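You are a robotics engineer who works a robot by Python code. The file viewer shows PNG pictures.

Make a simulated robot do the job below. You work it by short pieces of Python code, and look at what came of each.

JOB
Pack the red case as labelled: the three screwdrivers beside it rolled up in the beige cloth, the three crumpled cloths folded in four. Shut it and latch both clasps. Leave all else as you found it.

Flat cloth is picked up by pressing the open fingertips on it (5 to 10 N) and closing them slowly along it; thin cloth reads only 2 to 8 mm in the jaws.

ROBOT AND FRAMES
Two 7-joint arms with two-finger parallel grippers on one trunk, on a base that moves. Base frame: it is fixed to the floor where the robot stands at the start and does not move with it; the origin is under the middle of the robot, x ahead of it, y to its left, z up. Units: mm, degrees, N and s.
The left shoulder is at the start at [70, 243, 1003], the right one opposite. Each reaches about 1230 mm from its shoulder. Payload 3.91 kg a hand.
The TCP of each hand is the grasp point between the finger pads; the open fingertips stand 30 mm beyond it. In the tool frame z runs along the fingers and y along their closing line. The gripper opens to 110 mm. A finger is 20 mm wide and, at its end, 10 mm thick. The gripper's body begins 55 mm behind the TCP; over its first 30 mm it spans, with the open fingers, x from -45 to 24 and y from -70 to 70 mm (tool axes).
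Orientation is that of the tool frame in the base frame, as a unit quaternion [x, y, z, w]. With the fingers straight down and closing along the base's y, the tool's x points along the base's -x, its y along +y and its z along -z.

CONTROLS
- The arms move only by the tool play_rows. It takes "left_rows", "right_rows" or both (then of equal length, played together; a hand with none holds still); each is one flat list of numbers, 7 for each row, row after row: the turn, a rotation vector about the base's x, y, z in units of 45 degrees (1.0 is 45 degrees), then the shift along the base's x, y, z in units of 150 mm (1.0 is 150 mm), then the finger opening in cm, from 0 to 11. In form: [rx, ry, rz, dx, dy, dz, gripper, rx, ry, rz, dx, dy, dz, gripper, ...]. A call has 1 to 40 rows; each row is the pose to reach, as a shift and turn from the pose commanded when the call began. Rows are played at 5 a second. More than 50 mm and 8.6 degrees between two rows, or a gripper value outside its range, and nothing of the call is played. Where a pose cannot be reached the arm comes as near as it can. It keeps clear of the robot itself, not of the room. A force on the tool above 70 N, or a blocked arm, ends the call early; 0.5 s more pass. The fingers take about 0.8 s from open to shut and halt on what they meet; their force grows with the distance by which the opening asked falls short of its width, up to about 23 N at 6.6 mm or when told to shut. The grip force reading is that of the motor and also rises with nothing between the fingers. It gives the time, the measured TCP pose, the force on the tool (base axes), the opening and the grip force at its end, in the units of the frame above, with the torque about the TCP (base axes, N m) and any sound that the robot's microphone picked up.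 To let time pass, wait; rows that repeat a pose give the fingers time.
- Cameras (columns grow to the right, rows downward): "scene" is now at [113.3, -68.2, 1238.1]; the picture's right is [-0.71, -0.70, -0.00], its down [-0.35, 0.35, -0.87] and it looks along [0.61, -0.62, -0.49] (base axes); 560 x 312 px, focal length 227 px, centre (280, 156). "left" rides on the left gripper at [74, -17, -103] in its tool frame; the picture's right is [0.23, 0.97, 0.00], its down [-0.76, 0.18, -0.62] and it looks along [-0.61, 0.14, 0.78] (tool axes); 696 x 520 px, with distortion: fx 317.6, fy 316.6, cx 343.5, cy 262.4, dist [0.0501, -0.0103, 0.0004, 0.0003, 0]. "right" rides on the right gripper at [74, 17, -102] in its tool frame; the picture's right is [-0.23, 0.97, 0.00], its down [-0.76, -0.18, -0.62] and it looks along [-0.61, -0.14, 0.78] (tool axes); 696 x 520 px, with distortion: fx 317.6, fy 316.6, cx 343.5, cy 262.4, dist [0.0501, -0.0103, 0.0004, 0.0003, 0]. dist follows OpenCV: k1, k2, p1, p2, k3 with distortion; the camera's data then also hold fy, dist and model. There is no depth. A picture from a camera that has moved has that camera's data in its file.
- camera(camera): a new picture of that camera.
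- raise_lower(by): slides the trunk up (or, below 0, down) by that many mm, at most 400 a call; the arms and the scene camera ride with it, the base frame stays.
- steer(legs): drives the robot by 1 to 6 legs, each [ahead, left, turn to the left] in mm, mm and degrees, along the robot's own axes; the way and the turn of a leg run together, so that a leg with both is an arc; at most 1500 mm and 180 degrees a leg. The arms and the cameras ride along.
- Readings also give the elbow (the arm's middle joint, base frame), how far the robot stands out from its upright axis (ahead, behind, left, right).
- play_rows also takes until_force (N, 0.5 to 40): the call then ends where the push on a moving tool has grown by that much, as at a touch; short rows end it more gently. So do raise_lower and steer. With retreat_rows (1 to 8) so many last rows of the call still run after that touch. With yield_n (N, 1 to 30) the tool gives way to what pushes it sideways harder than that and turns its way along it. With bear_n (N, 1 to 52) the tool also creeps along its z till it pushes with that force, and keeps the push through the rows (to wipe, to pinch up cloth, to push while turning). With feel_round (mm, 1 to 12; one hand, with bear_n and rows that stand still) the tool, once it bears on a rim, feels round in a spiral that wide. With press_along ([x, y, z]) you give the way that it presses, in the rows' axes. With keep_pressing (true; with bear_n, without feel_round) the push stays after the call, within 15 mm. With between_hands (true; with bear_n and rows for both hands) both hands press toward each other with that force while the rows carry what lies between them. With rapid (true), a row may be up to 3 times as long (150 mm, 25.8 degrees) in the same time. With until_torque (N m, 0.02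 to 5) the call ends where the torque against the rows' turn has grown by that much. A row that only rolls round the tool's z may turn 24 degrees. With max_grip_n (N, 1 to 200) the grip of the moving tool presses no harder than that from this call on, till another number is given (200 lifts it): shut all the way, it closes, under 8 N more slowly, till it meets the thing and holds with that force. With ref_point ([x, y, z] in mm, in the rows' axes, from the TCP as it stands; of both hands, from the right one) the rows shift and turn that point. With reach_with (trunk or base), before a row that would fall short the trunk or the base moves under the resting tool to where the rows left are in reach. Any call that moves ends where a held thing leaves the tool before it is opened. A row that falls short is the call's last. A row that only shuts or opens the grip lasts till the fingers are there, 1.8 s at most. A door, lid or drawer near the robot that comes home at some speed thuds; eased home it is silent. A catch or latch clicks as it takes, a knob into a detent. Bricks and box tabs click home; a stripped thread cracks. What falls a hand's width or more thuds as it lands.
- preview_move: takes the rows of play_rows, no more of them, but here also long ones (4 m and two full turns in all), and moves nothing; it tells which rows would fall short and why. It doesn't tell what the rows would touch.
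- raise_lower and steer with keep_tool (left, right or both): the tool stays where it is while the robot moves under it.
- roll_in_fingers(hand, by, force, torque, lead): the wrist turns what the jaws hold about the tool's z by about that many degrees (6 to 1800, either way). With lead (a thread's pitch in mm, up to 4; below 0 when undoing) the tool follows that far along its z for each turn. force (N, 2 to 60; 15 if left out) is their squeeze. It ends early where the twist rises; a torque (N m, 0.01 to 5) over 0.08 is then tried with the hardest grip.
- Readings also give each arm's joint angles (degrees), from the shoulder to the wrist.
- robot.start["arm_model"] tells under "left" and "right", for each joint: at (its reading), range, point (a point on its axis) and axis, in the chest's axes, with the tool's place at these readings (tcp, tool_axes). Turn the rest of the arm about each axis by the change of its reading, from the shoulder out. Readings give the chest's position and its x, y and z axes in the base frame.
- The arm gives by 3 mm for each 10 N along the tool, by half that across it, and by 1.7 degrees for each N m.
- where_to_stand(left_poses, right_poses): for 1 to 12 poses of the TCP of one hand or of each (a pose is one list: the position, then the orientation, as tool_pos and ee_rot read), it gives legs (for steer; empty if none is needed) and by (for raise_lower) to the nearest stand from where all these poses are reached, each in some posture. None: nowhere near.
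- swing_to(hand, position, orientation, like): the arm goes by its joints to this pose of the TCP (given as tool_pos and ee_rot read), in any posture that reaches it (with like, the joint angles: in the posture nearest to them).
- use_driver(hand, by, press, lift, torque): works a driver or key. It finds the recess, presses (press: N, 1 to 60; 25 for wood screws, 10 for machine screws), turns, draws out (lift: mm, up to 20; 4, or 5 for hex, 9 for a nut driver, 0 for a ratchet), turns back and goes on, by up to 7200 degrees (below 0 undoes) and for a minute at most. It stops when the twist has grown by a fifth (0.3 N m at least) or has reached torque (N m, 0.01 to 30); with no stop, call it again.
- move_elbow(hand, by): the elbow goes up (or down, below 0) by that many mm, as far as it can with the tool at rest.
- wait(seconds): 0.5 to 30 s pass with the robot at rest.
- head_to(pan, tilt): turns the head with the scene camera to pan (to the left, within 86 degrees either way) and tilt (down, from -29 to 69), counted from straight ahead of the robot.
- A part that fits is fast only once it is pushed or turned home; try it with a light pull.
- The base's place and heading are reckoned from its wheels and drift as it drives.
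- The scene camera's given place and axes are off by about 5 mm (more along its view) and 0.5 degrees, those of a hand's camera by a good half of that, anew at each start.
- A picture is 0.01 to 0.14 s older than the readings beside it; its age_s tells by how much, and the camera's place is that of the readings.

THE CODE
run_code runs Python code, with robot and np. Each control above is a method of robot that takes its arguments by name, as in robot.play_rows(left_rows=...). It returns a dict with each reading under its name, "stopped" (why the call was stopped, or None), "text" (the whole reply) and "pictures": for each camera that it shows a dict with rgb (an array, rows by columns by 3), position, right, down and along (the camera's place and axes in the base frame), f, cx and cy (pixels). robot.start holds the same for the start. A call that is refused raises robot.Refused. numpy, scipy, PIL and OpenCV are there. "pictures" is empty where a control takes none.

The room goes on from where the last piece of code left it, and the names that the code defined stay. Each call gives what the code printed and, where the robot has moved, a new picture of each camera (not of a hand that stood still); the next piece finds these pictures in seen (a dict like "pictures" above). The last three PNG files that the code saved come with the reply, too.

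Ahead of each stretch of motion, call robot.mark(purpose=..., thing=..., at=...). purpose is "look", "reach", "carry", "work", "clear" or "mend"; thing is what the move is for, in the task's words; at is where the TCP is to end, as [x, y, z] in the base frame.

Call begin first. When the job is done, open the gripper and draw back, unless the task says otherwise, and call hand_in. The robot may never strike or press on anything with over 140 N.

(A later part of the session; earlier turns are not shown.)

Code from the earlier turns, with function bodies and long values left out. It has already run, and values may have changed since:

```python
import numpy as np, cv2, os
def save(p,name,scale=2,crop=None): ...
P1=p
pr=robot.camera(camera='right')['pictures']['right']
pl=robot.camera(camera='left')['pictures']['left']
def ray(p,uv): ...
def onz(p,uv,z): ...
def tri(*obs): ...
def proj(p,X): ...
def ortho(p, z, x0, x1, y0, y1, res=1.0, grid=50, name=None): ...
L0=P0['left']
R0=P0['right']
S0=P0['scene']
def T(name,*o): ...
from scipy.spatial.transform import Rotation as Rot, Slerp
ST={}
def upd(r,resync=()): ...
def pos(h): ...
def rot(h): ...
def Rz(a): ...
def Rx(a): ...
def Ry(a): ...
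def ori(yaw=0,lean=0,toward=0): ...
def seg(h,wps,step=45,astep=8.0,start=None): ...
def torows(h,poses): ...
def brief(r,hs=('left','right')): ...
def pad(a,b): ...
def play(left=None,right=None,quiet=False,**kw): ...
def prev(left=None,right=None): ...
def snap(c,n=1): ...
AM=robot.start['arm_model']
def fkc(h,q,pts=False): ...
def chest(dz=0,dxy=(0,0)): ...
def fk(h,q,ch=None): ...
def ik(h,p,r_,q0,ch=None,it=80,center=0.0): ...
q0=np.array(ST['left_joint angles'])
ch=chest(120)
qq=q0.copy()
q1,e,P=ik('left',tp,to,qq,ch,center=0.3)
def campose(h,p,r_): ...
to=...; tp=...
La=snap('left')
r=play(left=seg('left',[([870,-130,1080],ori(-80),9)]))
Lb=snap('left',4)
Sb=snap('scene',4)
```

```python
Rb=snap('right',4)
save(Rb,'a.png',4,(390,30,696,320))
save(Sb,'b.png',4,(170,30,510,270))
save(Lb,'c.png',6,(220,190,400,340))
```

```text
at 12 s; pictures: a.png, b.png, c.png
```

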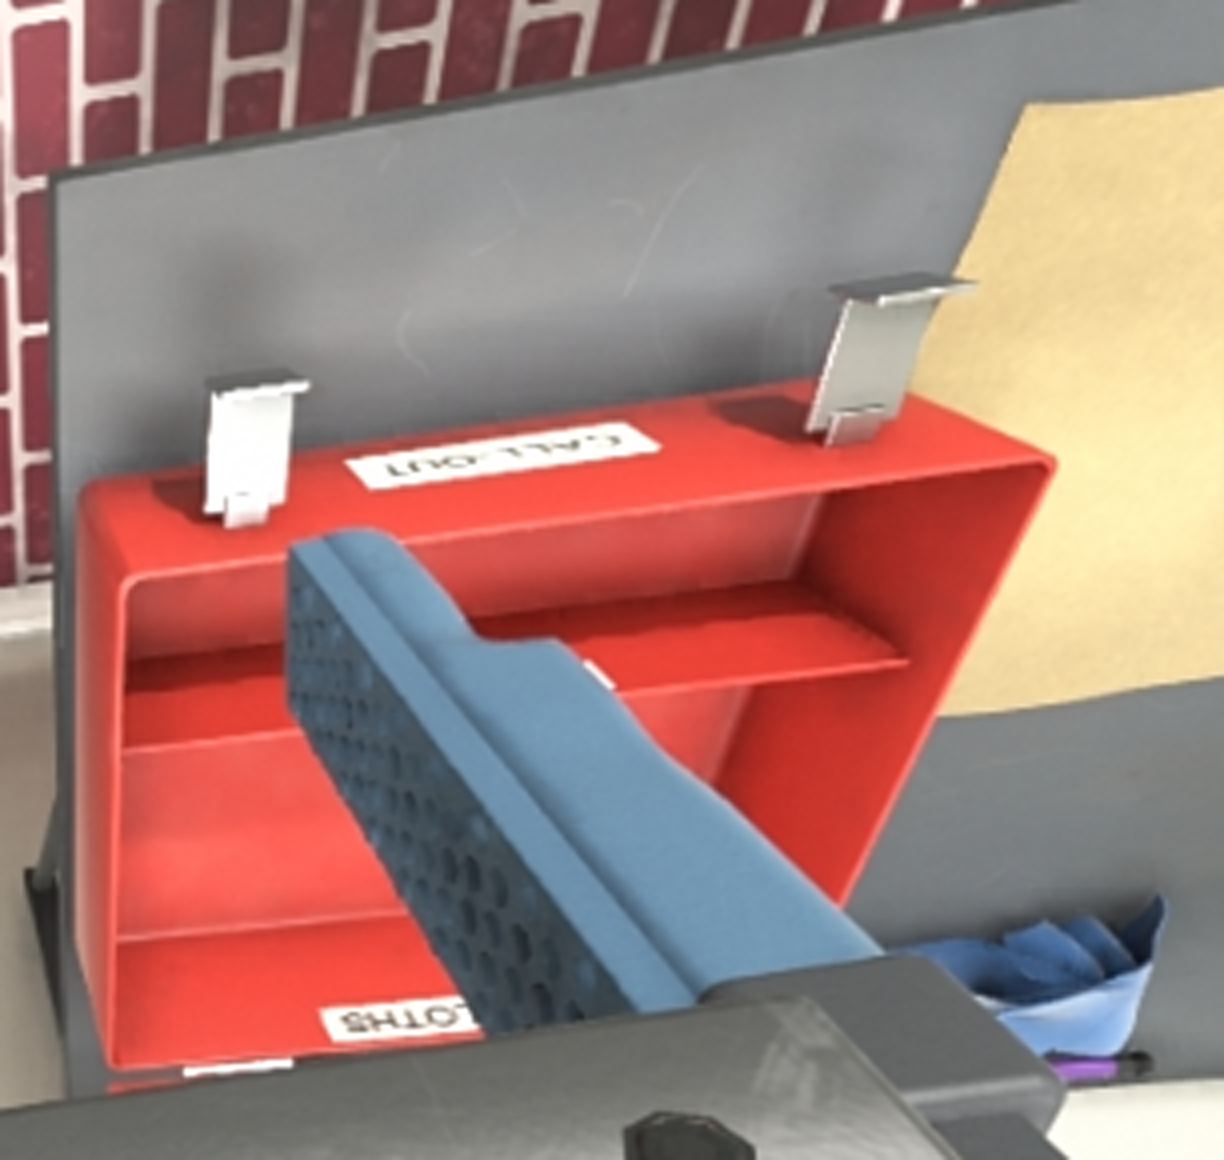

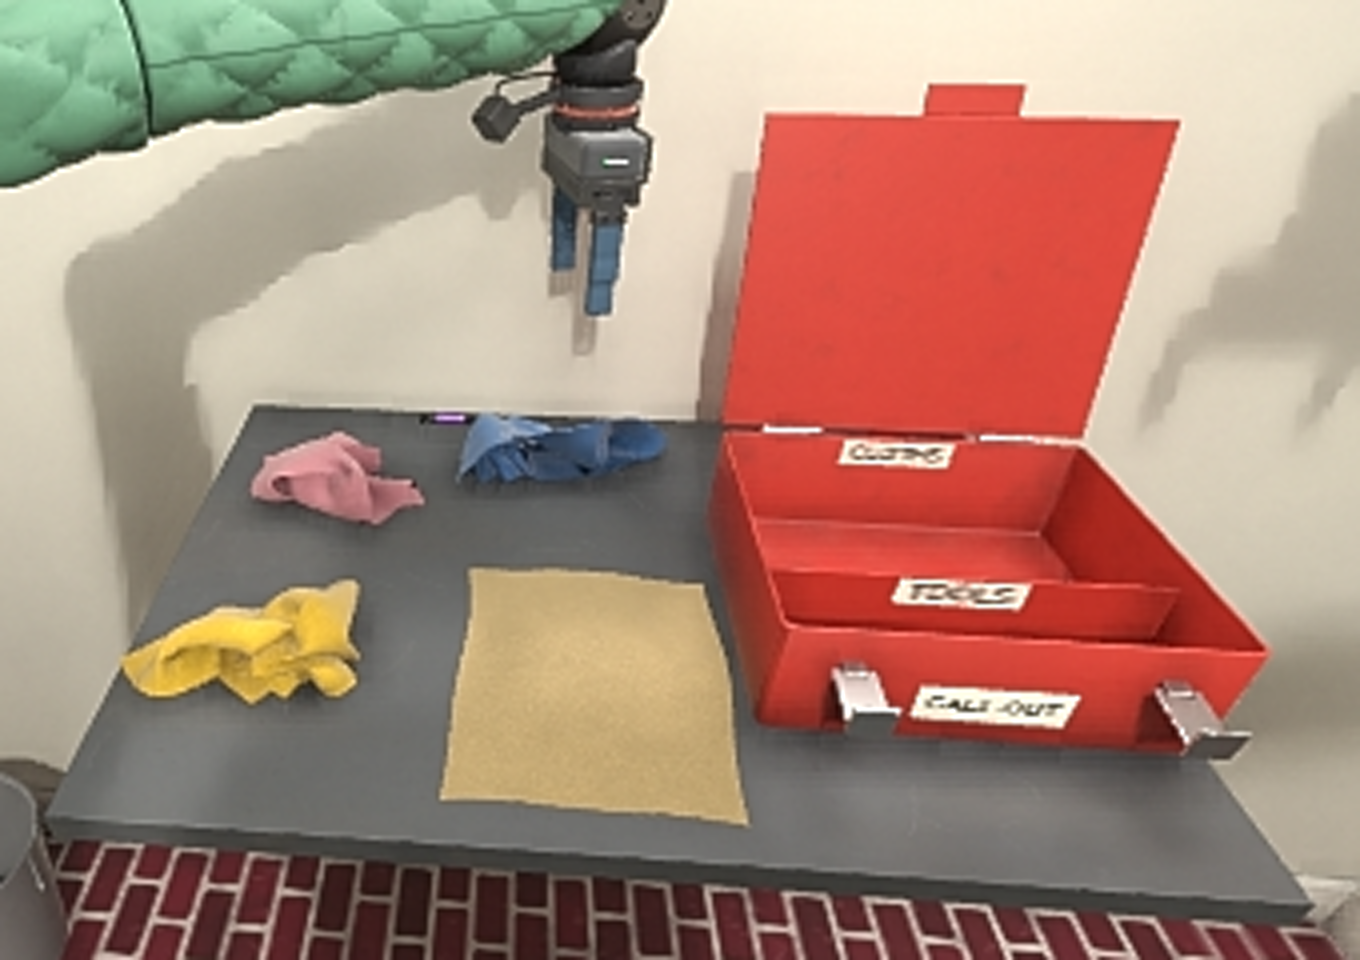

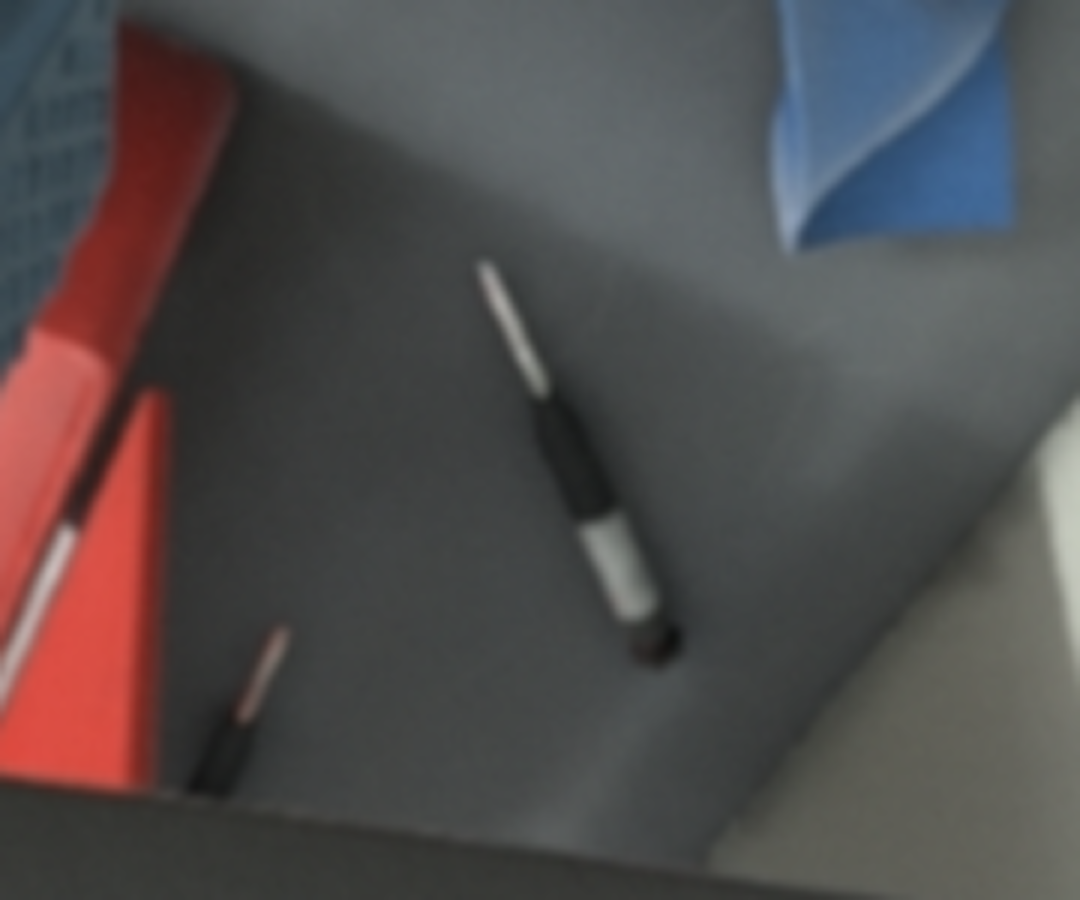

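```python
from scipy.optimize import least_squares
for p_,c in((L0,'left'),(R0,'right'),(S0,'scene'),(P1,'scene'),(pl,'left'),(pr,'right')): p_['cam']=c
def px(x,y,s=1,ox=0,oy=0): return ((x+0.5)/s-0.5+ox,(y+0.5)/s-0.5+oy)
a2=lambda x,y:px(x,y,2); a3=lambda x,y:px(x,y,3)
rb=lambda x,y:px(x,y,4,390,30); sb=lambda x,y:px(x,y,4,170,30); r0=lambda x,y:px(x,y,4,350,120); lb6=lambda x,y:px(x,y,6,220,190)
OBS={
'bFL':[(pl,a2(609,371)),(La,a2(635,89)),(P1,px(611,478,9,220,90)),(S0,px(98,261,6,70,165)),(Sb,sb(470,570))],
'bFR':[(pl,a2(275,263)),(La,a2(466,354)),(Lb,a2(364,302)),(P1,px(1190,511,9,220,90)),(S0,px(599,83,6,70,165)),(Sb,sb(703,585))],
'bNR':[(La,a2(51,78)),(Rb,rb(1027,102)),(P1,px(1331,1024,9,220,90)),(S0,px(788,371,6,70,165)),(Sb,sb(749,825))],
'bNL':[(P1,px(541,967,9,220,90)),(S0,px(142,697,6,70,165)),(Sb,sb(441,799))],
'tNL':[(pl,a2(1278,15)),(P1,a3(506,604)),(Sb,sb(46,815))],
'tFL':[(pl,a2(802,688)),(P1,a3(692,321)),(Sb,sb(253,406))],
'tNR':[(Rb,rb(57,182)),(P1,a3(1590,673)),(S0,a3(925,538)),(Sb,sb(1313,905))],
'rimFL':[(La,a2(93,272)),(Rb,rb(1055,463)),(P1,a3(1134,445)),(S0,a3(567,515)),(Sb,sb(788,624))],
'rimFR':[(Rb,rb(124,579)),(pr,r0(365,400)),(P1,a3(1545,461)),(S0,a3(849,410)),(Sb,sb(1269,653))],
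'rimBL':[(pl,a2(162,469)),(La,a2(540,513)),(Sb,sb(723,433)),(P1,a3(1075,318))],
'rimBR':[(Rb,rb(112,1065)),(Sb,sb(1083,445)),(P1,a3(1367,326)),(S0,a3(724,349))],
'lidBL':[(pl,a2(164,486)),(La,a2(555,526)),(Lb,a2(494,511))],
'botBL':[(pl,a2(259,392)),(La,a2(563,442)),(Lb,a2(520,407))],
'divL':[(Rb,rb(908,661)),(pr,r0(1335,487)),(pl,a2(82,116)),(La,a2(285,374)),(Lb,a2(83,349))],
'divR':[(Rb,rb(122,750)),(pr,r0(358,580)),(Sb,sb(1178,591)),(P1,a3(1460,424))],
'ptip':[(pl,a2(485,611)),(La,a2(876,408)),(Lb,a2(938,284))],
'pA':[(pl,a2(562,629)),(La,a2(953,336)),(Lb,a2(1051,139))],
'pB':[(pl,a2(599,636)),(La,a2(990,302)),(Lb,a2(1106,61))],
'gtip':[(La,a2(616,496)),(Lb,lb6(484,262))],
'gA':[(La,a2(629,563)),(Lb,lb6(602,520))],
'pinkc':[(pl,a2(641,500)),(La,a2(822,130)),(P1,px(505,347,9,220,90)),(Sb,sb(425,504))],
'bluec':[(pl,a2(597,523)),(La,a2(828,212)),(Rb,rb(1163,893))],
'lidTL':[(P1,a3(1113,38)),(S0,a3(376,141)),(Sb,sb(766,115))],
'lidTR':[(P1,a3(1457,39)),(S0,a3(677,126)),(Sb,sb(1180,122))],
'tabL':[(P1,a3(1248,10)),(S0,a3(502,109)),(Sb,sb(929,85))],
'tabR':[(P1,a3(1330,10)),(S0,a3(572,106)),(Sb,sb(1025,86))],
}
# known points: finger tips (centre of tip) seen by the scene camera
tl=np.array([638.8,-12.1,1106.3]);Rl=Sb['tools']['left'][1];pl_=Sb['tools']['left'][0]
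KN=[(P1,a3(756,197),tl+[0,60,0]),(P1,a3(931,196),tl+[0,-60,0]),(S0,a3(994,247),np.array([412,-553.3,1116.5])),(S0,a3(1070,226),np.array([412,-673.3,1116.5])),(S0,a3(176,342),np.array([639,-72,1106.6])),
 (Sb,sb(597,314),pl_+Rl.apply([0,-50,30])),(Sb,sb(561,270),pl_+Rl.apply([0,50,30]))]
CAL={c:np.zeros(6) for c in('left','right','scene')}
def cal(p,C=None):
    c=(C or CAL)[p['cam']];B=np.array([p['right'],p['down'],p['along']]).T
    B2=B@Rot.from_rotvec(np.radians(c[3:])).as_matrix()
    q=dict(p);q['position']=np.array(p['position'])+B@c[:3];q['right'],q['down'],q['along']=B2.T;return q
def BA():
    names=list(OBS);X0=np.array([tri(*OBS[n])[0] for n in names])
    def res(v):
        C={c:v[6*i:6*i+6] for i,c in enumerate(CAL)};X=v[18:-1].reshape(-1,3);out=[];cache={}
        def cc(p):
            if id(p) not in cache: cache[id(p)]=cal(p,C)
            return cache[id(p)]
        for n,x in zip(names,X):
            for p,uv in OBS[n]: out+=list((proj(cc(p),x)[0]-uv)/0.6)
            if n in('bFL','bFR','bNR','bNL'): out.append((x[2]-v[-1]-1.5)/1)
            if n in('tNL','tFL','tNR'): out.append((x[2]-v[-1])/0.7)
        for p,uv,x in KN: out+=list((proj(cc(p),x)[0]-uv)/0.8)
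        out+=list(C['left']/[3,3,3,.4,.4,.4])+list(C['right']/[3,3,3,.4,.4,.4])+list(C['scene']/[5,5,8,.6,.6,.6])
        return np.array(out)
    s_=least_squares(res,np.r_[np.zeros(18),X0.ravel(),847],loss='soft_l1')
    v=s_.x
    for i,c in enumerate(CAL): CAL[c]=v[6*i:6*i+6];print(c,CAL[c].round(2))
    print('table',v[-1],'rms',np.sqrt(np.mean(s_.fun**2)))
    return dict(zip(names,v[18:-1].reshape(-1,3)))
PT=BA()
for n in PT: print(n,PT[n].round(1),[round(float(np.linalg.norm(proj(cal(p),PT[n])[0]-uv)),1) for p,uv in OBS[n]])
for p,uv,x in KN: print((proj(cal(p),x)[0]-uv).round(1))
print(proj(cal(L0),[[629,-12+55,1106.6],[649,-12+55,1106.6],[629,-12-55,1106.6],[649,-12-55,1106.6]])*2)
```

```text
left [-2.02 -1.49  2.02  0.13  0.27  0.55]
right [-0.11  2.07  1.24  0.18 -0.    0.27]
scene [ 5.31  1.78  0.83 -0.47  0.41  0.33]
table 839.436757018589 rms 0.9896518124210982
bFL [754.1 -38.3 841.3] [0.3, 0.7, 0.7, 0.5, 0.2]
bFR [ 730.3 -235.4  841.5] [0.8, 0.2, 0.7, 0.2, 0.2, 0.1]
bNR [ 494.4 -207.6  840.9] [0.5, 0.5, 0.3, 0.0, 0.1]
bNL [516.8  -9.6 841. ] [0.1, 0.1, 0.2]
tNL [508.5 247.4 839.3] [0.2, 0.2, 0.2]
tFL [1050.3  199.6  839.5] [0.3, 0.9, 0.2]
tNR [ 437. -528.  839.] [0.2, 0.7, 1.3, 0.1]
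rimFL [ 573.5 -238.5  939.8] [0.7, 3.4, 1.3, 0.4, 0.9]
rimFR [ 546.8 -531.7  938.6] [1.1, 0.4, 0.5, 0.4, 0.1]
rimBL [ 815.5 -259.3  941. ] [0.5, 0.8, 0.4, 0.5]
rimBR [ 789.3 -556.3  937.6] [0.8, 1.2, 0.9, 0.3]
lidBL [ 826.5 -260.4  942.8] [0.3, 0.8, 0.3]
botBL [ 818.6 -260.   845.6] [1.5, 0.6, 0.7]
divL [ 654.7 -255.4  925.7] [3.6, 1.9, 1.5, 0.6, 4.1]
divR [ 625.2 -534.7  923.6] [0.6, 0.5, 0.4, 0.1]
ptip [1001.9 -110.8  842.2] [0.3, 0.5, 0.4]
pA [1005.8  -40.7  847.5] [0.9, 0.4, 0.5]
pB [1005.9  -11.2  849.7] [1.4, 1.0, 0.1]
gtip [ 873.7 -275.9  856.3] [0.3, 0.2]
gA [ 922.6 -342.6  843.5] [0.5, 0.4]
pinkc [853.    2.  841.9] [0.4, 0.2, 0.1, 0.1]
bluec [884.9 -28.3 839.3] [0.1, 0.1, 0.1]
lidTL [ 876.6 -264.  1186.8] [0.3, 0.2, 0.3]
lidTR [ 848.  -561.9 1186.8] [0.1, 0.2, 0.1]
tabL [ 871.9 -379.5 1208.4] [0.1, 0.1, 0.1]
tabR [ 863.7 -447.8 1208.8] [0.3, 0.1, 0.3]
[-0.1  0. ]
[-1.4  0.1]
[-0.5  0.3]
[-0.9  0.2]
[-1.3  0. ]
[-0.2  0.1]
[-0.1 -0.1]
[[930.75843499 441.49319968]
 [894.6562494  507.65434076]
 [450.07843869 343.49276213]
 [450.6959811  425.25867326]]
at 12 s; pictures: none, as the robot has not moved
```

```python
ZT=839.5
TA=-5.2;U=np.array([np.cos(np.radians(TA)),np.sin(np.radians(TA)),0]);V=np.array([-U[1],U[0],0]);Z=np.array([0,0,1.])
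def uvz(p): p=np.array(p,float);return np.stack([p@U,p@V,p[...,2]],-1)
def W(u,v,z): return u*U+v*V+z*Z
for n in('tFL','tNL','tNR','rimFL','rimFR','rimBL','rimBR','lidBL','lidTL','lidTR','tabL','tabR','divL','divR','bFL','bFR','bNR','bNL','pA','pB','ptip'): print(n,uvz(PT[n]).round(1))
c=cal(Lb)
for n,uv,z in(('gtip',lb6(484,262),ZT+3),('gA',lb6(602,520),ZT+6),('gend',lb6(660,655),ZT+6),('3tip',lb6(284,628),ZT+3),('3neck',lb6(243,722),ZT+4),('3h',lb6(213,790),ZT+5),('wall1',a2(1222,0),ZT),('wall2',a2(790,523),ZT),('wall3',a2(680,660),ZT),('pcap',a2(1143,6),ZT+6)):
    x=onz(c,uv,z);print(n,x.round(1),uvz(x).round(1))
print('room corner',onz(cal(S0),a3(968,590),0).round(0),onz(cal(S0),a3(1075,655),0).round(0))
def boxpts(x,y,z,n=4): return np.array([[a,b,c] for a in np.linspace(*x,n) for b in np.linspace(*y,n) for c in np.linspace(*z,n)])
def handpts(h,w):
    s=-1 if h=='left' else 1
    d={'fing':np.vstack([boxpts((-10,10),(w/2,w/2+10),(-55,30)),boxpts((-10,10),(-w/2-10,-w/2),(-55,30))]),
       'body':np.vstack([boxpts((-45,24),(-57,57),(-125,-55),5),boxpts((-15,15),(-w/2-15,w/2+15),(-75,-55))]),
       'cam':np.array([84,s*20,-116])+boxpts((-22,22),(-22,22),(-22,22),3)}
    return d
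def sdbox(P,lo,hi):
    d=np.maximum(np.array(lo)-P,P-np.array(hi));return np.linalg.norm(np.maximum(d,0),axis=1)+np.minimum(d.max(1),0)
LIDANG=102.0
def room(P):
    Q=uvz(P);o={}
    o['wall']=1027.5-Q[:,0]
    o['table']=sdbox(Q,[483,-486,ZT-30],[1030,293,ZT])
    o['case']=sdbox(Q,[592,-482,ZT],[838,-184,940])
    a=np.radians(LIDANG);e1=np.array([-np.cos(a),0,np.sin(a)]);e2=np.array([np.sin(a),0,np.cos(a)])
    D=Q-[846,0,942];L=np.stack([D@e1,Q[:,1],D@e2],1)
    o['lid']=sdbox(L,[0,-483,0],[272,-183,7])
    return o
def clear(h,p,r_,w,q=None,show=True):
    out={}
    for k,P in handpts(h,w).items():
        for n,d in room(np.array(p)+r_.apply(P)).items(): out[k+'-'+n]=d.min()
    P=np.array(p)+r_.apply([[0,0,z] for z in(-130,-160,-190)])
    for n,d in room(P).items(): out['wrist-'+n]=d.min()-45
    if q is not None:
        J=fk(h,q)[2];t=np.linspace(0,1,25)[:,None]
        P=J[5]+(J[3]-J[5])*t
        for n,d in room(P).items(): out['fore-'+n]=(d-(45+25*t[:,0])).min()
    o=sorted(out.items(),key=lambda a:a[1])[:5]
    if show: print('   ',[(k,round(float(v))) for k,v in o])
    return o
def chk(h,p,r_,w,q0=None):
    q,e,P=ik(h,p,r_,ST[h+'_joint angles'] if q0 is None else q0)
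    print(h,np.round(p),q.round(0),'err',round(e,1),'elb',P[3].round(0));clear(h,p,r_,w,q);return q
def tcp_for(tip,r_,d=30): return np.array(tip,float)-r_.apply([0,0,d])
for yaw in(-75,-85,-95):
    o=ori(yaw,30,yaw);chk('left',tcp_for([922,-342,ZT+6],o),o,40)
```

```text
tFL [1027.9  294.   839.5]
tNL [484.  292.5 839.3]
tNR [ 483.  -486.2  839. ]
rimFL [ 592.8 -185.6  939.8]
rimFR [ 592.8 -479.9  938.6]
rimBL [ 835.7 -184.3  941. ]
rimBR [ 836.5 -482.4  937.6]
lidBL [ 846.7 -184.4  942.8]
lidTL [ 896.9 -183.5 1186.8]
lidTR [ 895.4 -482.7 1186.8]
tabL [ 902.7 -298.9 1208.4]
tabR [ 900.7 -367.7 1208.8]
divL [ 675.2 -195.   925.7]
divR [ 671.1 -475.9  923.6]
bFL [754.5  30.2 841.3]
bFR [ 748.6 -168.3  841.5]
bNR [ 511.1 -162.   840.9]
bNL [515.6  37.3 841. ]
pA [1005.4   50.6  847.5]
pB [1002.7   80.   849.7]
ptip [1007.8  -19.6  842.2]
gtip [ 875.2 -284.6  842.5] [ 897.4 -204.1  842.5]
gA [ 922.  -340.2  845.5] [ 949.  -255.3  845.5]
gend [ 950.3 -376.1  845.5] [ 980.4 -288.5  845.5]
3tip [ 863.1 -405.1  842.5] [ 896.3 -325.2  842.5]
3neck [ 861.8 -440.4  843.5] [ 898.1 -360.5  843.5]
3h [ 860.7 -467.5  844.5] [ 899.5 -387.5  844.5]
wall1 [1038.5   22.1  839.5] [1032.2  116.1  839.5]
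wall2 [1008.3 -280.8  839.5] [1029.6 -188.3  839.5]
wall3 [ 993.4 -442.1  839.5] [1029.4 -350.2  839.5]
pcap [1007.8    8.   845.5] [1002.9   99.3  845.5]
room corner [  885. -1363.     0.] [  555. -1344.     0.]
left [ 918. -328.  871.] [ 85.  -3. -91.  56.  95. -58. -19.] err 0.0 elb [ 606.  172. 1071.]
    [('fing-table', 1), ('fore-lid', 2), ('wrist-lid', 2), ('body-lid', 3), ('body-wall', 26)]
left [ 921. -327.  871.] [ 83.  -5. -88.  51.  99. -62. -33.] err 0.0 elb [ 603.  160. 1062.]
    [('fing-table', 1), ('body-lid', 17), ('fore-lid', 18), ('wrist-lid', 20), ('body-wall', 23)]
left [ 923. -327.  871.] [ 83.  -7. -86.  46. 103. -67. -47.] err 0.0 elb [ 599.  142. 1057.]
    [('fing-table', 1), ('body-wall', 21), ('body-lid', 26), ('fore-lid', 31), ('wrist-wall', 34)]
at 12 s; pictures: none, as the robot has not moved
```

```python
og=ori(-86,32,-86)
g=np.array([921,-339,ZT+6.5]);tg=tcp_for(g,og)
pre=tg-og.apply([0,0,75])
mid=np.array([910,-190,1010])
w=seg('left',[(mid,ori(-86,25,-86),5),(pre,og,4.4)],step=35)
q=ST['left_joint angles']
for p_,r_,g_ in w: q=chk('left',p_,r_,g_*10,q)
robot.mark(purpose="reach",thing="the grey screwdriver",at=[float(v) for v in tg])
r=play(left=w)
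Lc=snap('left',4);save(Lc,'a.png',2)
ortho(cal(Lc),ZT+6,800,1030,-560,-220,0.3,20,'b.png');
```

```text
left [ 880. -145. 1062.] [101.   9. -93.  70. 103. -87. -21.] err 0.0 elb [ 601.  292. 1222.]
    [('body-wall', 73), ('body-lid', 75), ('fing-wall', 86), ('wrist-lid', 88), ('wrist-wall', 96)]
left [ 890. -160. 1045.] [ 98.   9. -91.  69. 103. -82. -23.] err 0.0 elb [ 605.  294. 1199.]
    [('body-wall', 64), ('body-lid', 67), ('fing-lid', 79), ('fing-wall', 79), ('wrist-wall', 87)]
left [ 900. -175. 1028.] [ 95.  10. -89.  69. 103. -77. -26.] err 0.0 elb [ 608.  295. 1174.]
    [('body-wall', 54), ('body-lid', 58), ('fing-lid', 65), ('fing-wall', 73), ('wrist-wall', 78)]
left [ 910. -190. 1010.] [ 92.   9. -87.  67. 103. -72. -29.] err 0.0 elb [ 610.  293. 1147.]
    [('body-wall', 45), ('body-lid', 50), ('fing-lid', 57), ('fing-wall', 66), ('wrist-wall', 68)]
left [ 912. -213.  991.] [ 91.   8. -87.  66. 102. -70. -30.] err 0.0 elb [ 612.  276. 1134.]
    [('body-lid', 29), ('body-wall', 41), ('fing-lid', 45), ('fing-wall', 63), ('wrist-wall', 64)]
left [ 914. -237.  973.] [ 89.   6. -87.  64. 102. -67. -30.] err 0.0 elb [ 613.  258. 1119.]
    [('body-lid', 8), ('body-wall', 38), ('fing-lid', 41), ('wrist-lid', 53), ('fing-wall', 59)]
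left [ 915. -260.  954.] [ 88.   4. -87.  62. 102. -65. -31.] err 0.0 elb [ 613.  239. 1105.]
    [('body-lid', 4), ('body-wall', 34), ('fing-lid', 38), ('wrist-lid', 39), ('fing-wall', 56)]
left [ 917. -283.  935.] [ 86.   1. -86.  59. 102. -63. -32.] err 0.0 elb [ 611.  219. 1091.]
    [('body-lid', 2), ('wrist-lid', 28), ('body-wall', 31), ('fing-lid', 41), ('fore-lid', 46)]
t 13.8 stopped: None
  left [917.3, -283.1, 934.8] F [-0.4, -0.2, -0.5] w 43.6 gf 0.0 q [86.3, 1.5, -86.4, 58.9, 102.0, -63.4, -32.8] elb [610.0, 220.0, 1089.0]
  > left joints allow a turn about the tool's z of: [140.0, -210.0]
at 14 s; pictures: scene, left, a.png, b.png
```

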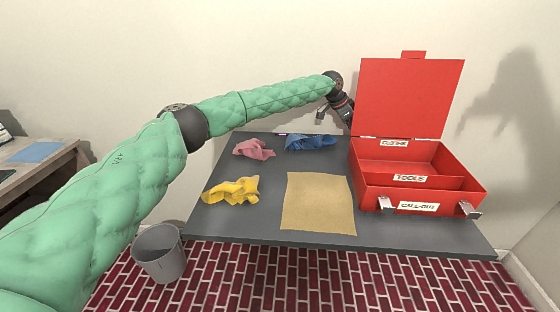

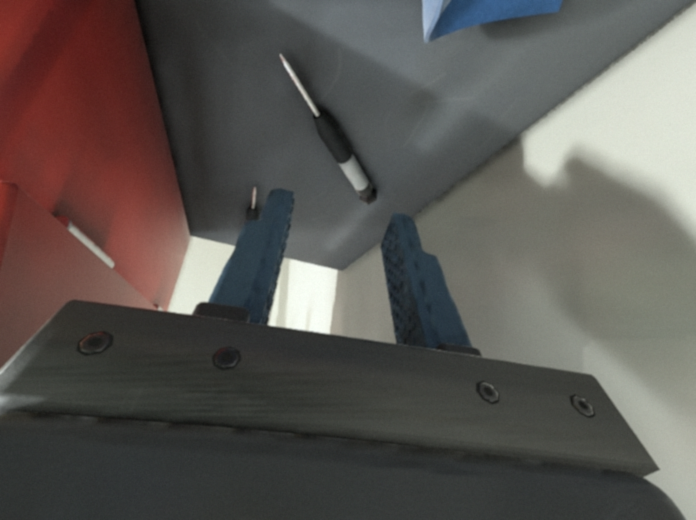

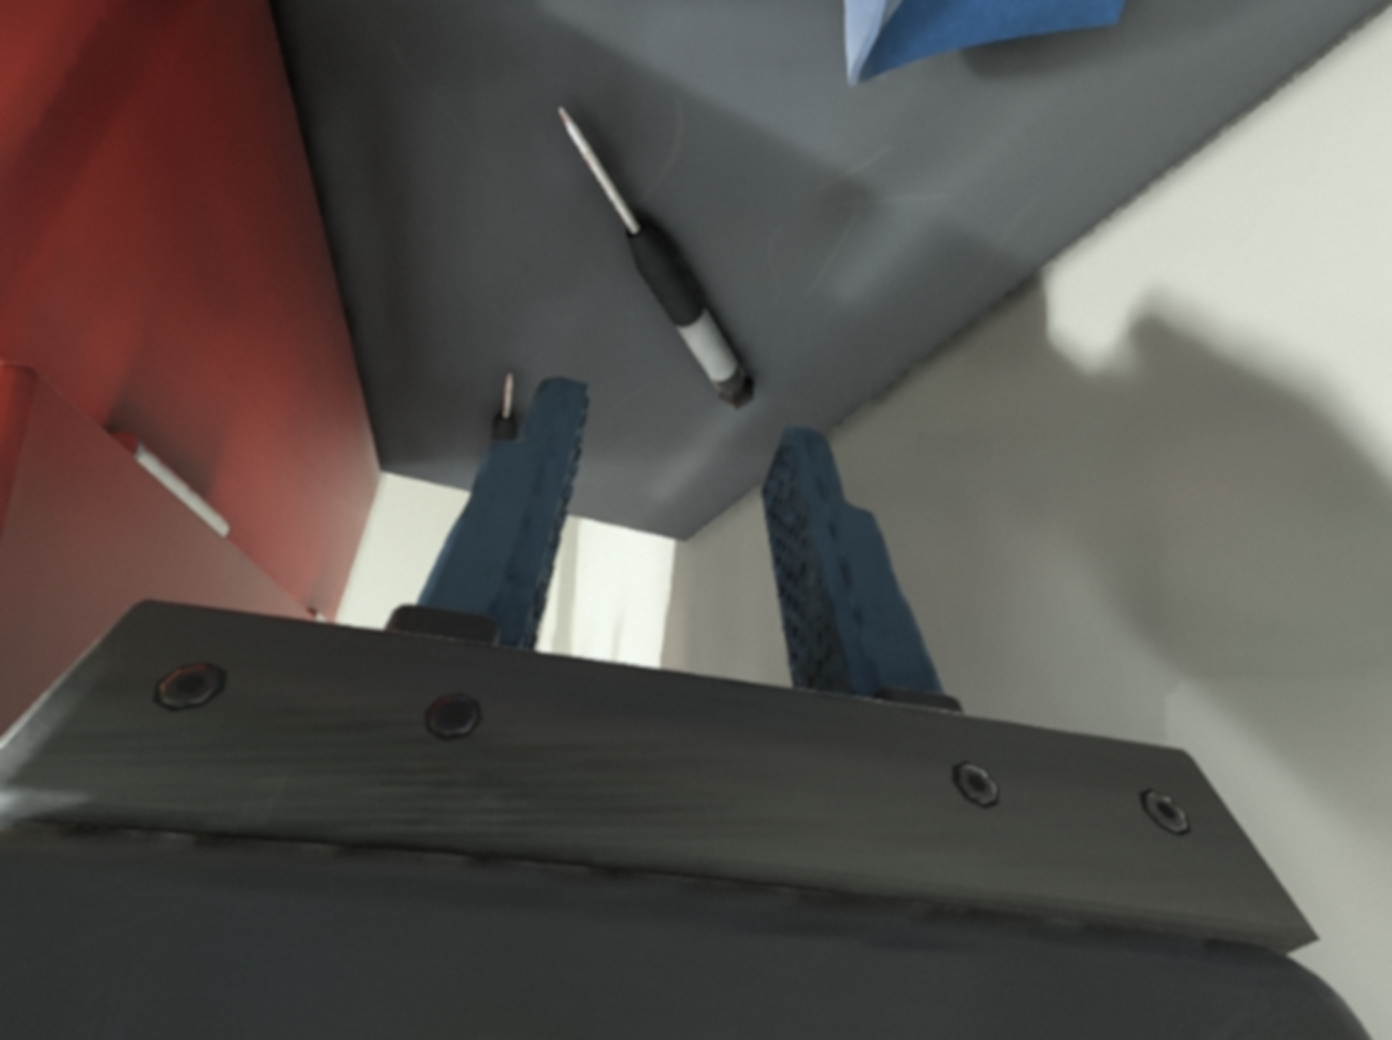

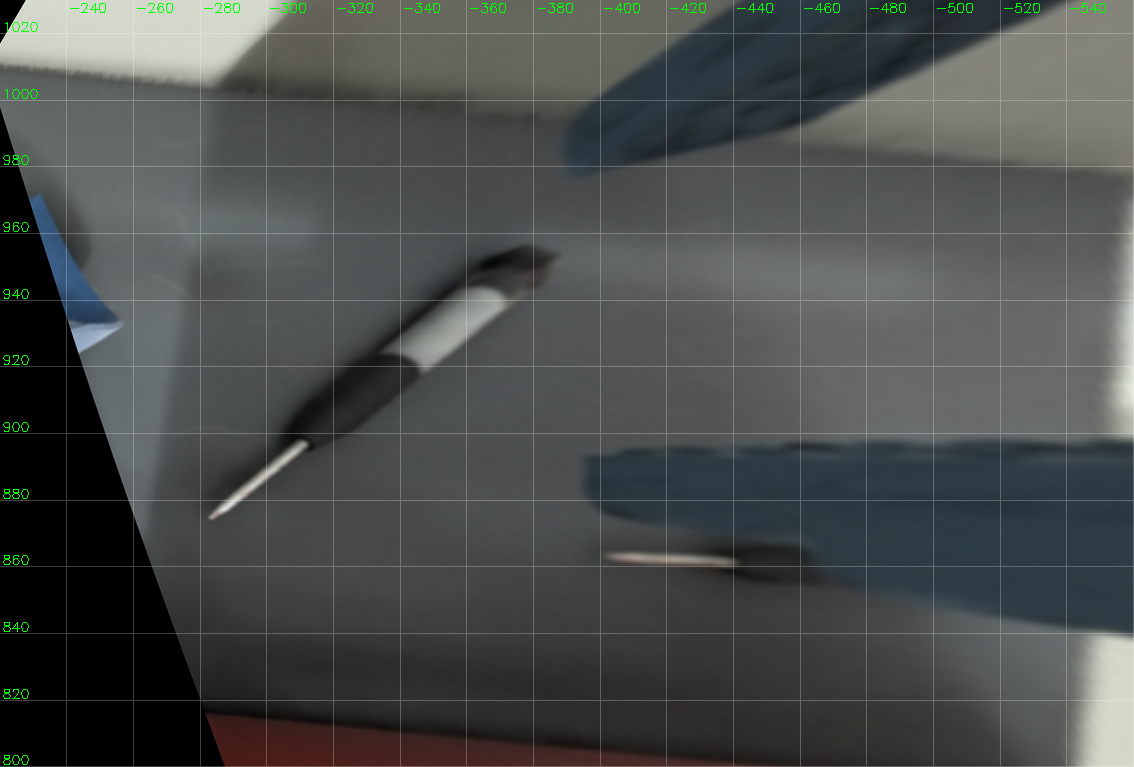

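```python
g=np.array([924,-347,ZT+5.3]);tg=tcp_for(g,og)
chk('left',tg,og,44)
r=play(left=seg('left',[(tg+[0,0,8],og,4.4)],step=30),quiet=True)
r=play(left=seg('left',[(tg+[0,0,-5],og,4.4,5)]),until_force=3)
print('tip corner z',(pos('left')+rot('left').apply([10,0,30]))[2])
```

```text
left [ 923. -331.  870.] [ 83.  -5. -88.  51. 101. -61. -36.] err 0.1 elb [ 603.  159. 1057.]
    [('fing-table', 0), ('body-wall', 21), ('body-lid', 21), ('fore-lid', 22), ('wrist-lid', 25)]
t 16.2 stopped: stopped in row 5 (left hand): the force on the tool changed by as much as was asked; the commanded pose now lies on the row's line, as far along as the tool got
  left [923.8, -330.2, 870.7] F [-0.3, 0.0, 0.1] w 43.6 gf 0.1 q [82.6, -4.8, -87.4, 50.0, 101.0, -60.8, -36.4] elb [601.0, 160.0, 1056.0]
  > left joints allow a turn about the tool's z of: [130.0, -210.0]
  > stopped in row 5 (left hand): the force on the tool changed by as much as was asked; the commanded pose now lies on the row's line, as far along as the tool got
tip corner z 839.9650576125181
at 16 s; pictures: scene, left
```

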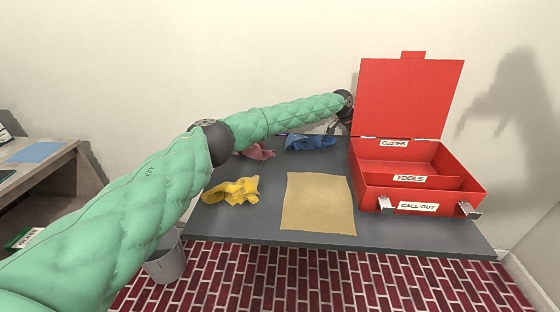

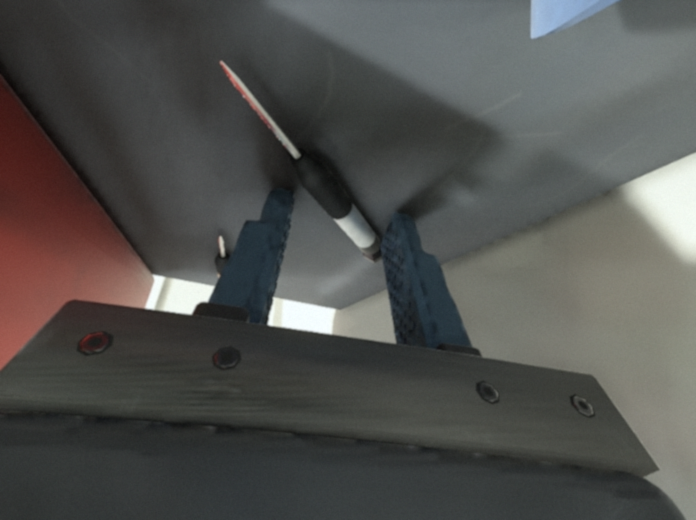

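```python
p=pos('left')+[0,0,0.3]
r=play(left=seg('left',[(p,og,1.6,5),(p,og,0,3)]))
Ld=snap('left',2);save(Ld,'a.png',2)
```

```text
t 18.6 stopped: None
  left [923.3, -330.0, 870.9] F [0.1, -0.2, 1.5] w 10.6 gf 21.1 q [82.6, -4.6, -87.4, 50.5, 100.5, -60.4, -36.3] elb [602.0, 162.0, 1055.0]
  > left joints allow a turn about the tool's z of: [130.0, -210.0]
at 19 s; pictures: scene, left, a.png
```

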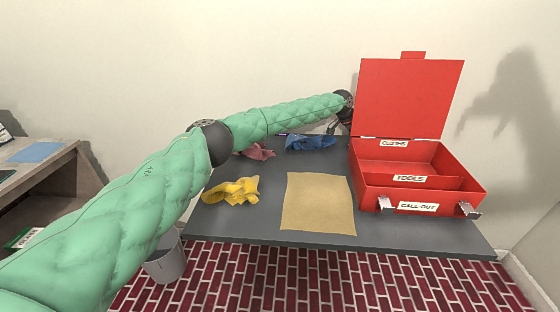

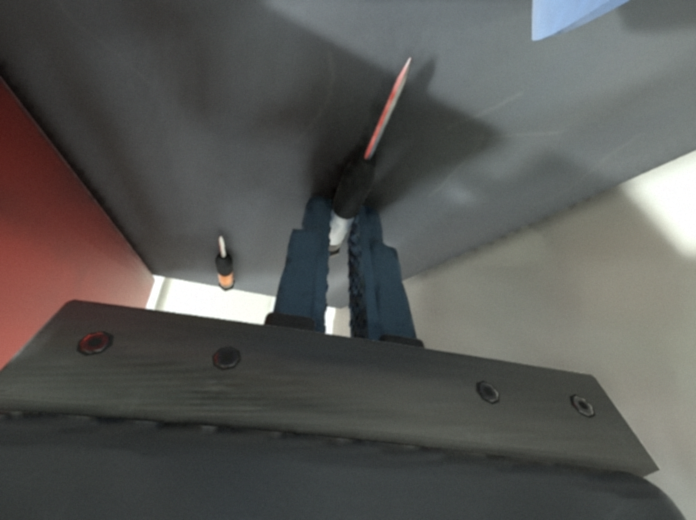

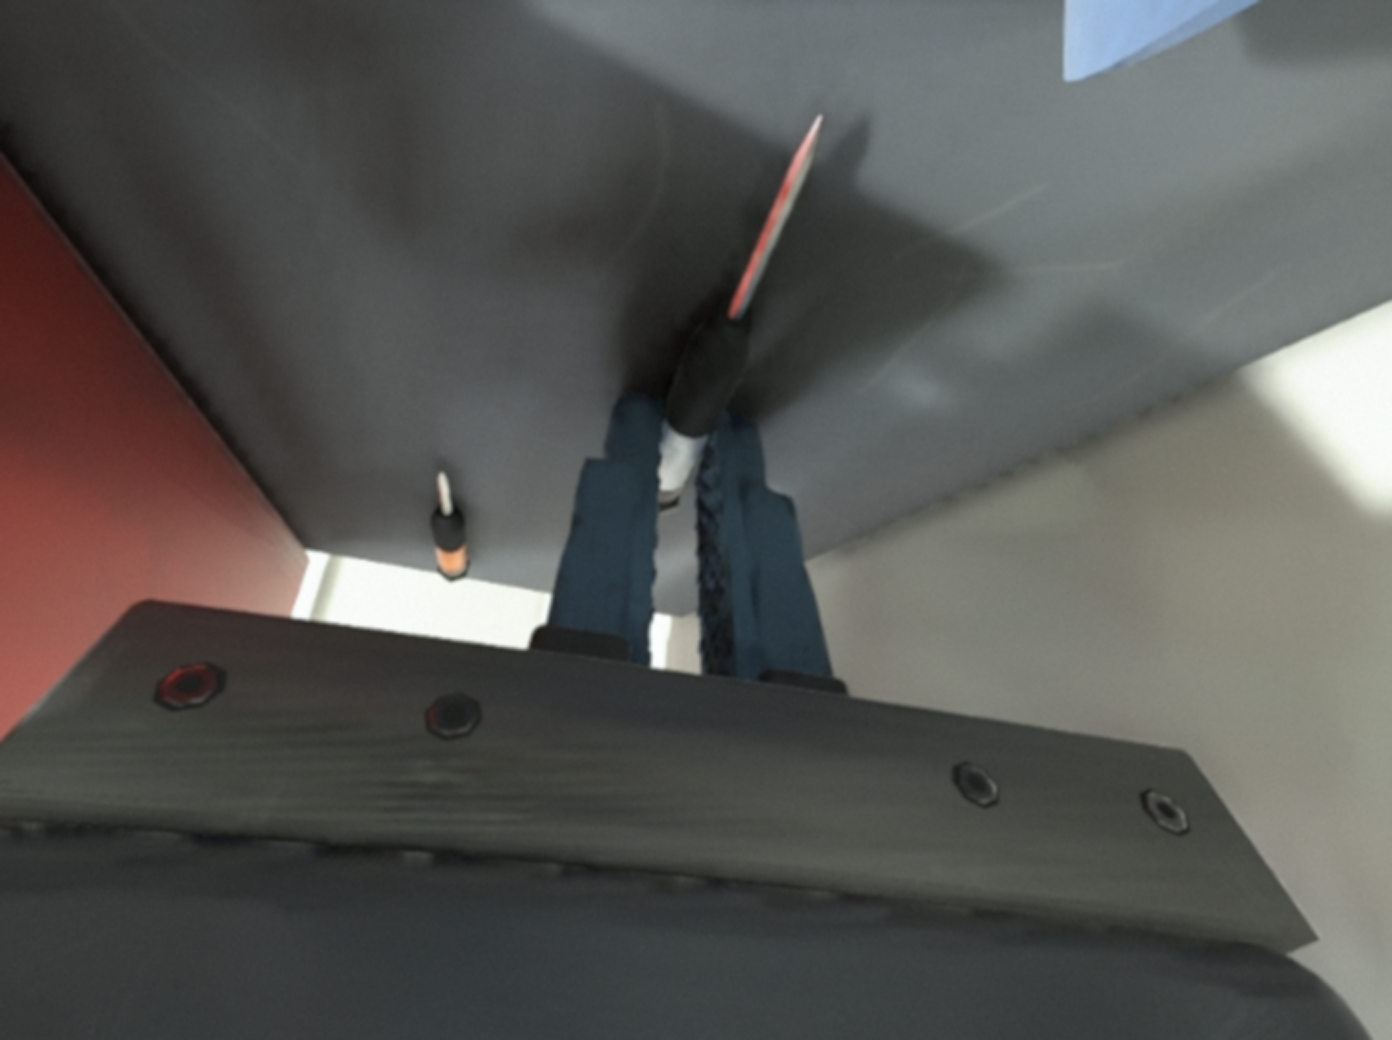

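```python
def safe(h,w,minc=0,ignore=('fing-table',),show=False):
    q=ST[h+'_joint angles'];worst=(None,1e9,None);me=0
    for i,(p_,r_,g_) in enumerate(w):
        q,e,P=ik(h,p_,r_,q);me=max(me,e)
        o=[a for a in clear(h,p_,r_,g_*10,q,show=False) if a[0] not in ignore]
        if o and o[0][1]<worst[1]: worst=(o[0][0],o[0][1],i)
    print(h,'rows',len(w),'worst',worst,'ikerr',round(me,1),'qend',q.round(0))
    assert worst[1]>=minc,worst
    return q
op=ori(-95.2,32,-95.2)
tp=tcp_for(W(686,-76,ZT+5.3+3),op)
p=pos('left')
w=seg('left',[(p+[6,8,18],None,0),(p+[12,70,70],ori(-92,32,-92),0),([915,-165,985],op,0),([780,-125,965],op,0),(tp+[10,0,45],op,0),(tp+[0,0,10],op,0,2)],step=38)
safe('left',w,8)
robot.mark(purpose="carry",thing="the grey screwdriver",at=[float(v) for v in tp])
r=play(left=w)
r=play(left=seg('left',[(tp+[0,0,-5],op,0,5)]),until_force=2)
print('tip corner z',(pos('left')+rot('left').apply([10,0,30]))[2])
```

```text
left rows 16 worst ('body-wall', np.float64(15.020937717971151), 2) ikerr 0.3 qend [ 83.  28. -90. 108.  92. -58. -18.]
t 22.2 stopped: None
  left [677.0, -122.5, 882.5] F [-0.2, 0.1, -0.4] w 10.6 gf 21.0 q [82.4, 28.0, -90.0, 107.4, 92.2, -57.9, -18.6] elb [561.0, 463.0, 1058.0]
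  > left joints allow a turn about the tool's z of: [150.0, -190.0]
t 23.9 stopped: stopped in row 5 (left hand): the force on the tool changed by as much as was asked; the commanded pose now lies on the row's line, as far along as the tool got
  left [677.0, -122.1, 871.9] F [-0.3, 0.2, -0.3] w 10.6 gf 20.9 q [81.7, 28.0, -90.2, 107.3, 91.5, -57.5, -18.8] elb [560.0, 463.0, 1051.0]
  > left joints allow a turn about the tool's z of: [150.0, -190.0]
  > stopped in row 5 (left hand): the force on the tool changed by as much as was asked; the commanded pose now lies on the row's line, as far along as the tool got
tip corner z 841.1570722356537
at 24 s; pictures: scene, left
```

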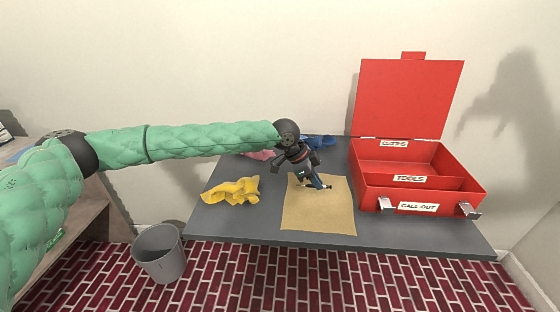

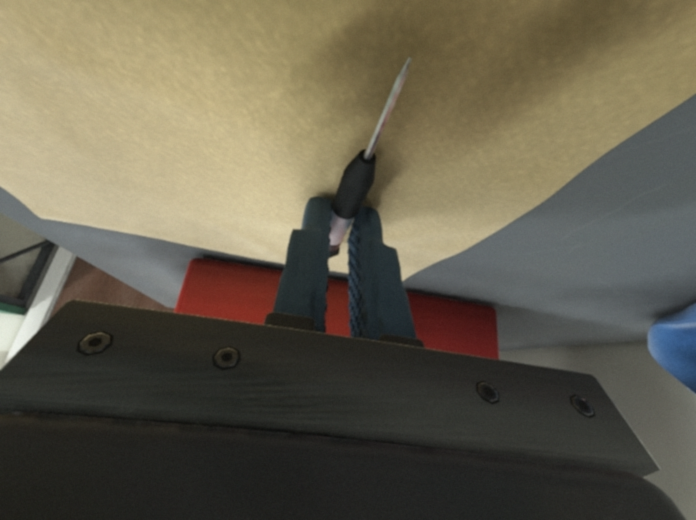

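```python
opu=ori(-95.2,24,-5.2)
tip=W(1004,66,ZT+8);tq=tcp_for(tip,opu)
chk('left',tq,opu,18)
pre=tq-opu.apply([0,0,45])
p=pos('left')
w=seg('left',[(p+[0,0,1],None,1.9,1),(p+[0,0,1.5],None,2.0,2),(p+[0,8,30],None,2.0),([800,-70,965],ori(-95.2,17,-60),2.0),([920,-30,955],ori(-95.2,22,-10),2.0),(pre,opu,2.0,2)],step=40)
safe('left',w,0)
robot.mark(purpose="clear",thing="the grey screwdriver",at=[float(v) for v in p+[0,8,30]])
r=play(left=w[:4],quiet=True)
robot.mark(purpose="reach",thing="the purple screwdriver",at=[float(v) for v in tq])
r=play(left=w[4:])
Le=snap('left',4);save(Le,'a.png',2)
ortho(cal(Le),ZT+6,920,1060,-140,60,0.2,10,'b.png');
```

```text
left [994. -24. 875.] [  91.   17. -100.   71.   74.  -66.  -35.] err 0.0 elb [ 599.  362. 1123.]
    [('fing-table', 0), ('body-wall', 6), ('fing-wall', 6), ('wrist-wall', 44), ('body-table', 62)]
left rows 14 worst ('fing-wall', np.float64(23.532239785559), 13) ikerr 0.3 qend [  94.   18. -100.   75.   76.  -68.  -34.]
t 27.6 stopped: None
  left [975.4, -22.8, 916.4] F [-0.1, -0.4, -0.3] w 19.5 gf 0.1 q [93.2, 18.3, -99.0, 75.1, 75.4, -68.7, -34.1] elb [594.0, 378.0, 1146.0]
  > left joints allow a turn about the tool's z of: [140.0, -210.0]
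at 28 s; pictures: scene, left, a.png, b.png
```

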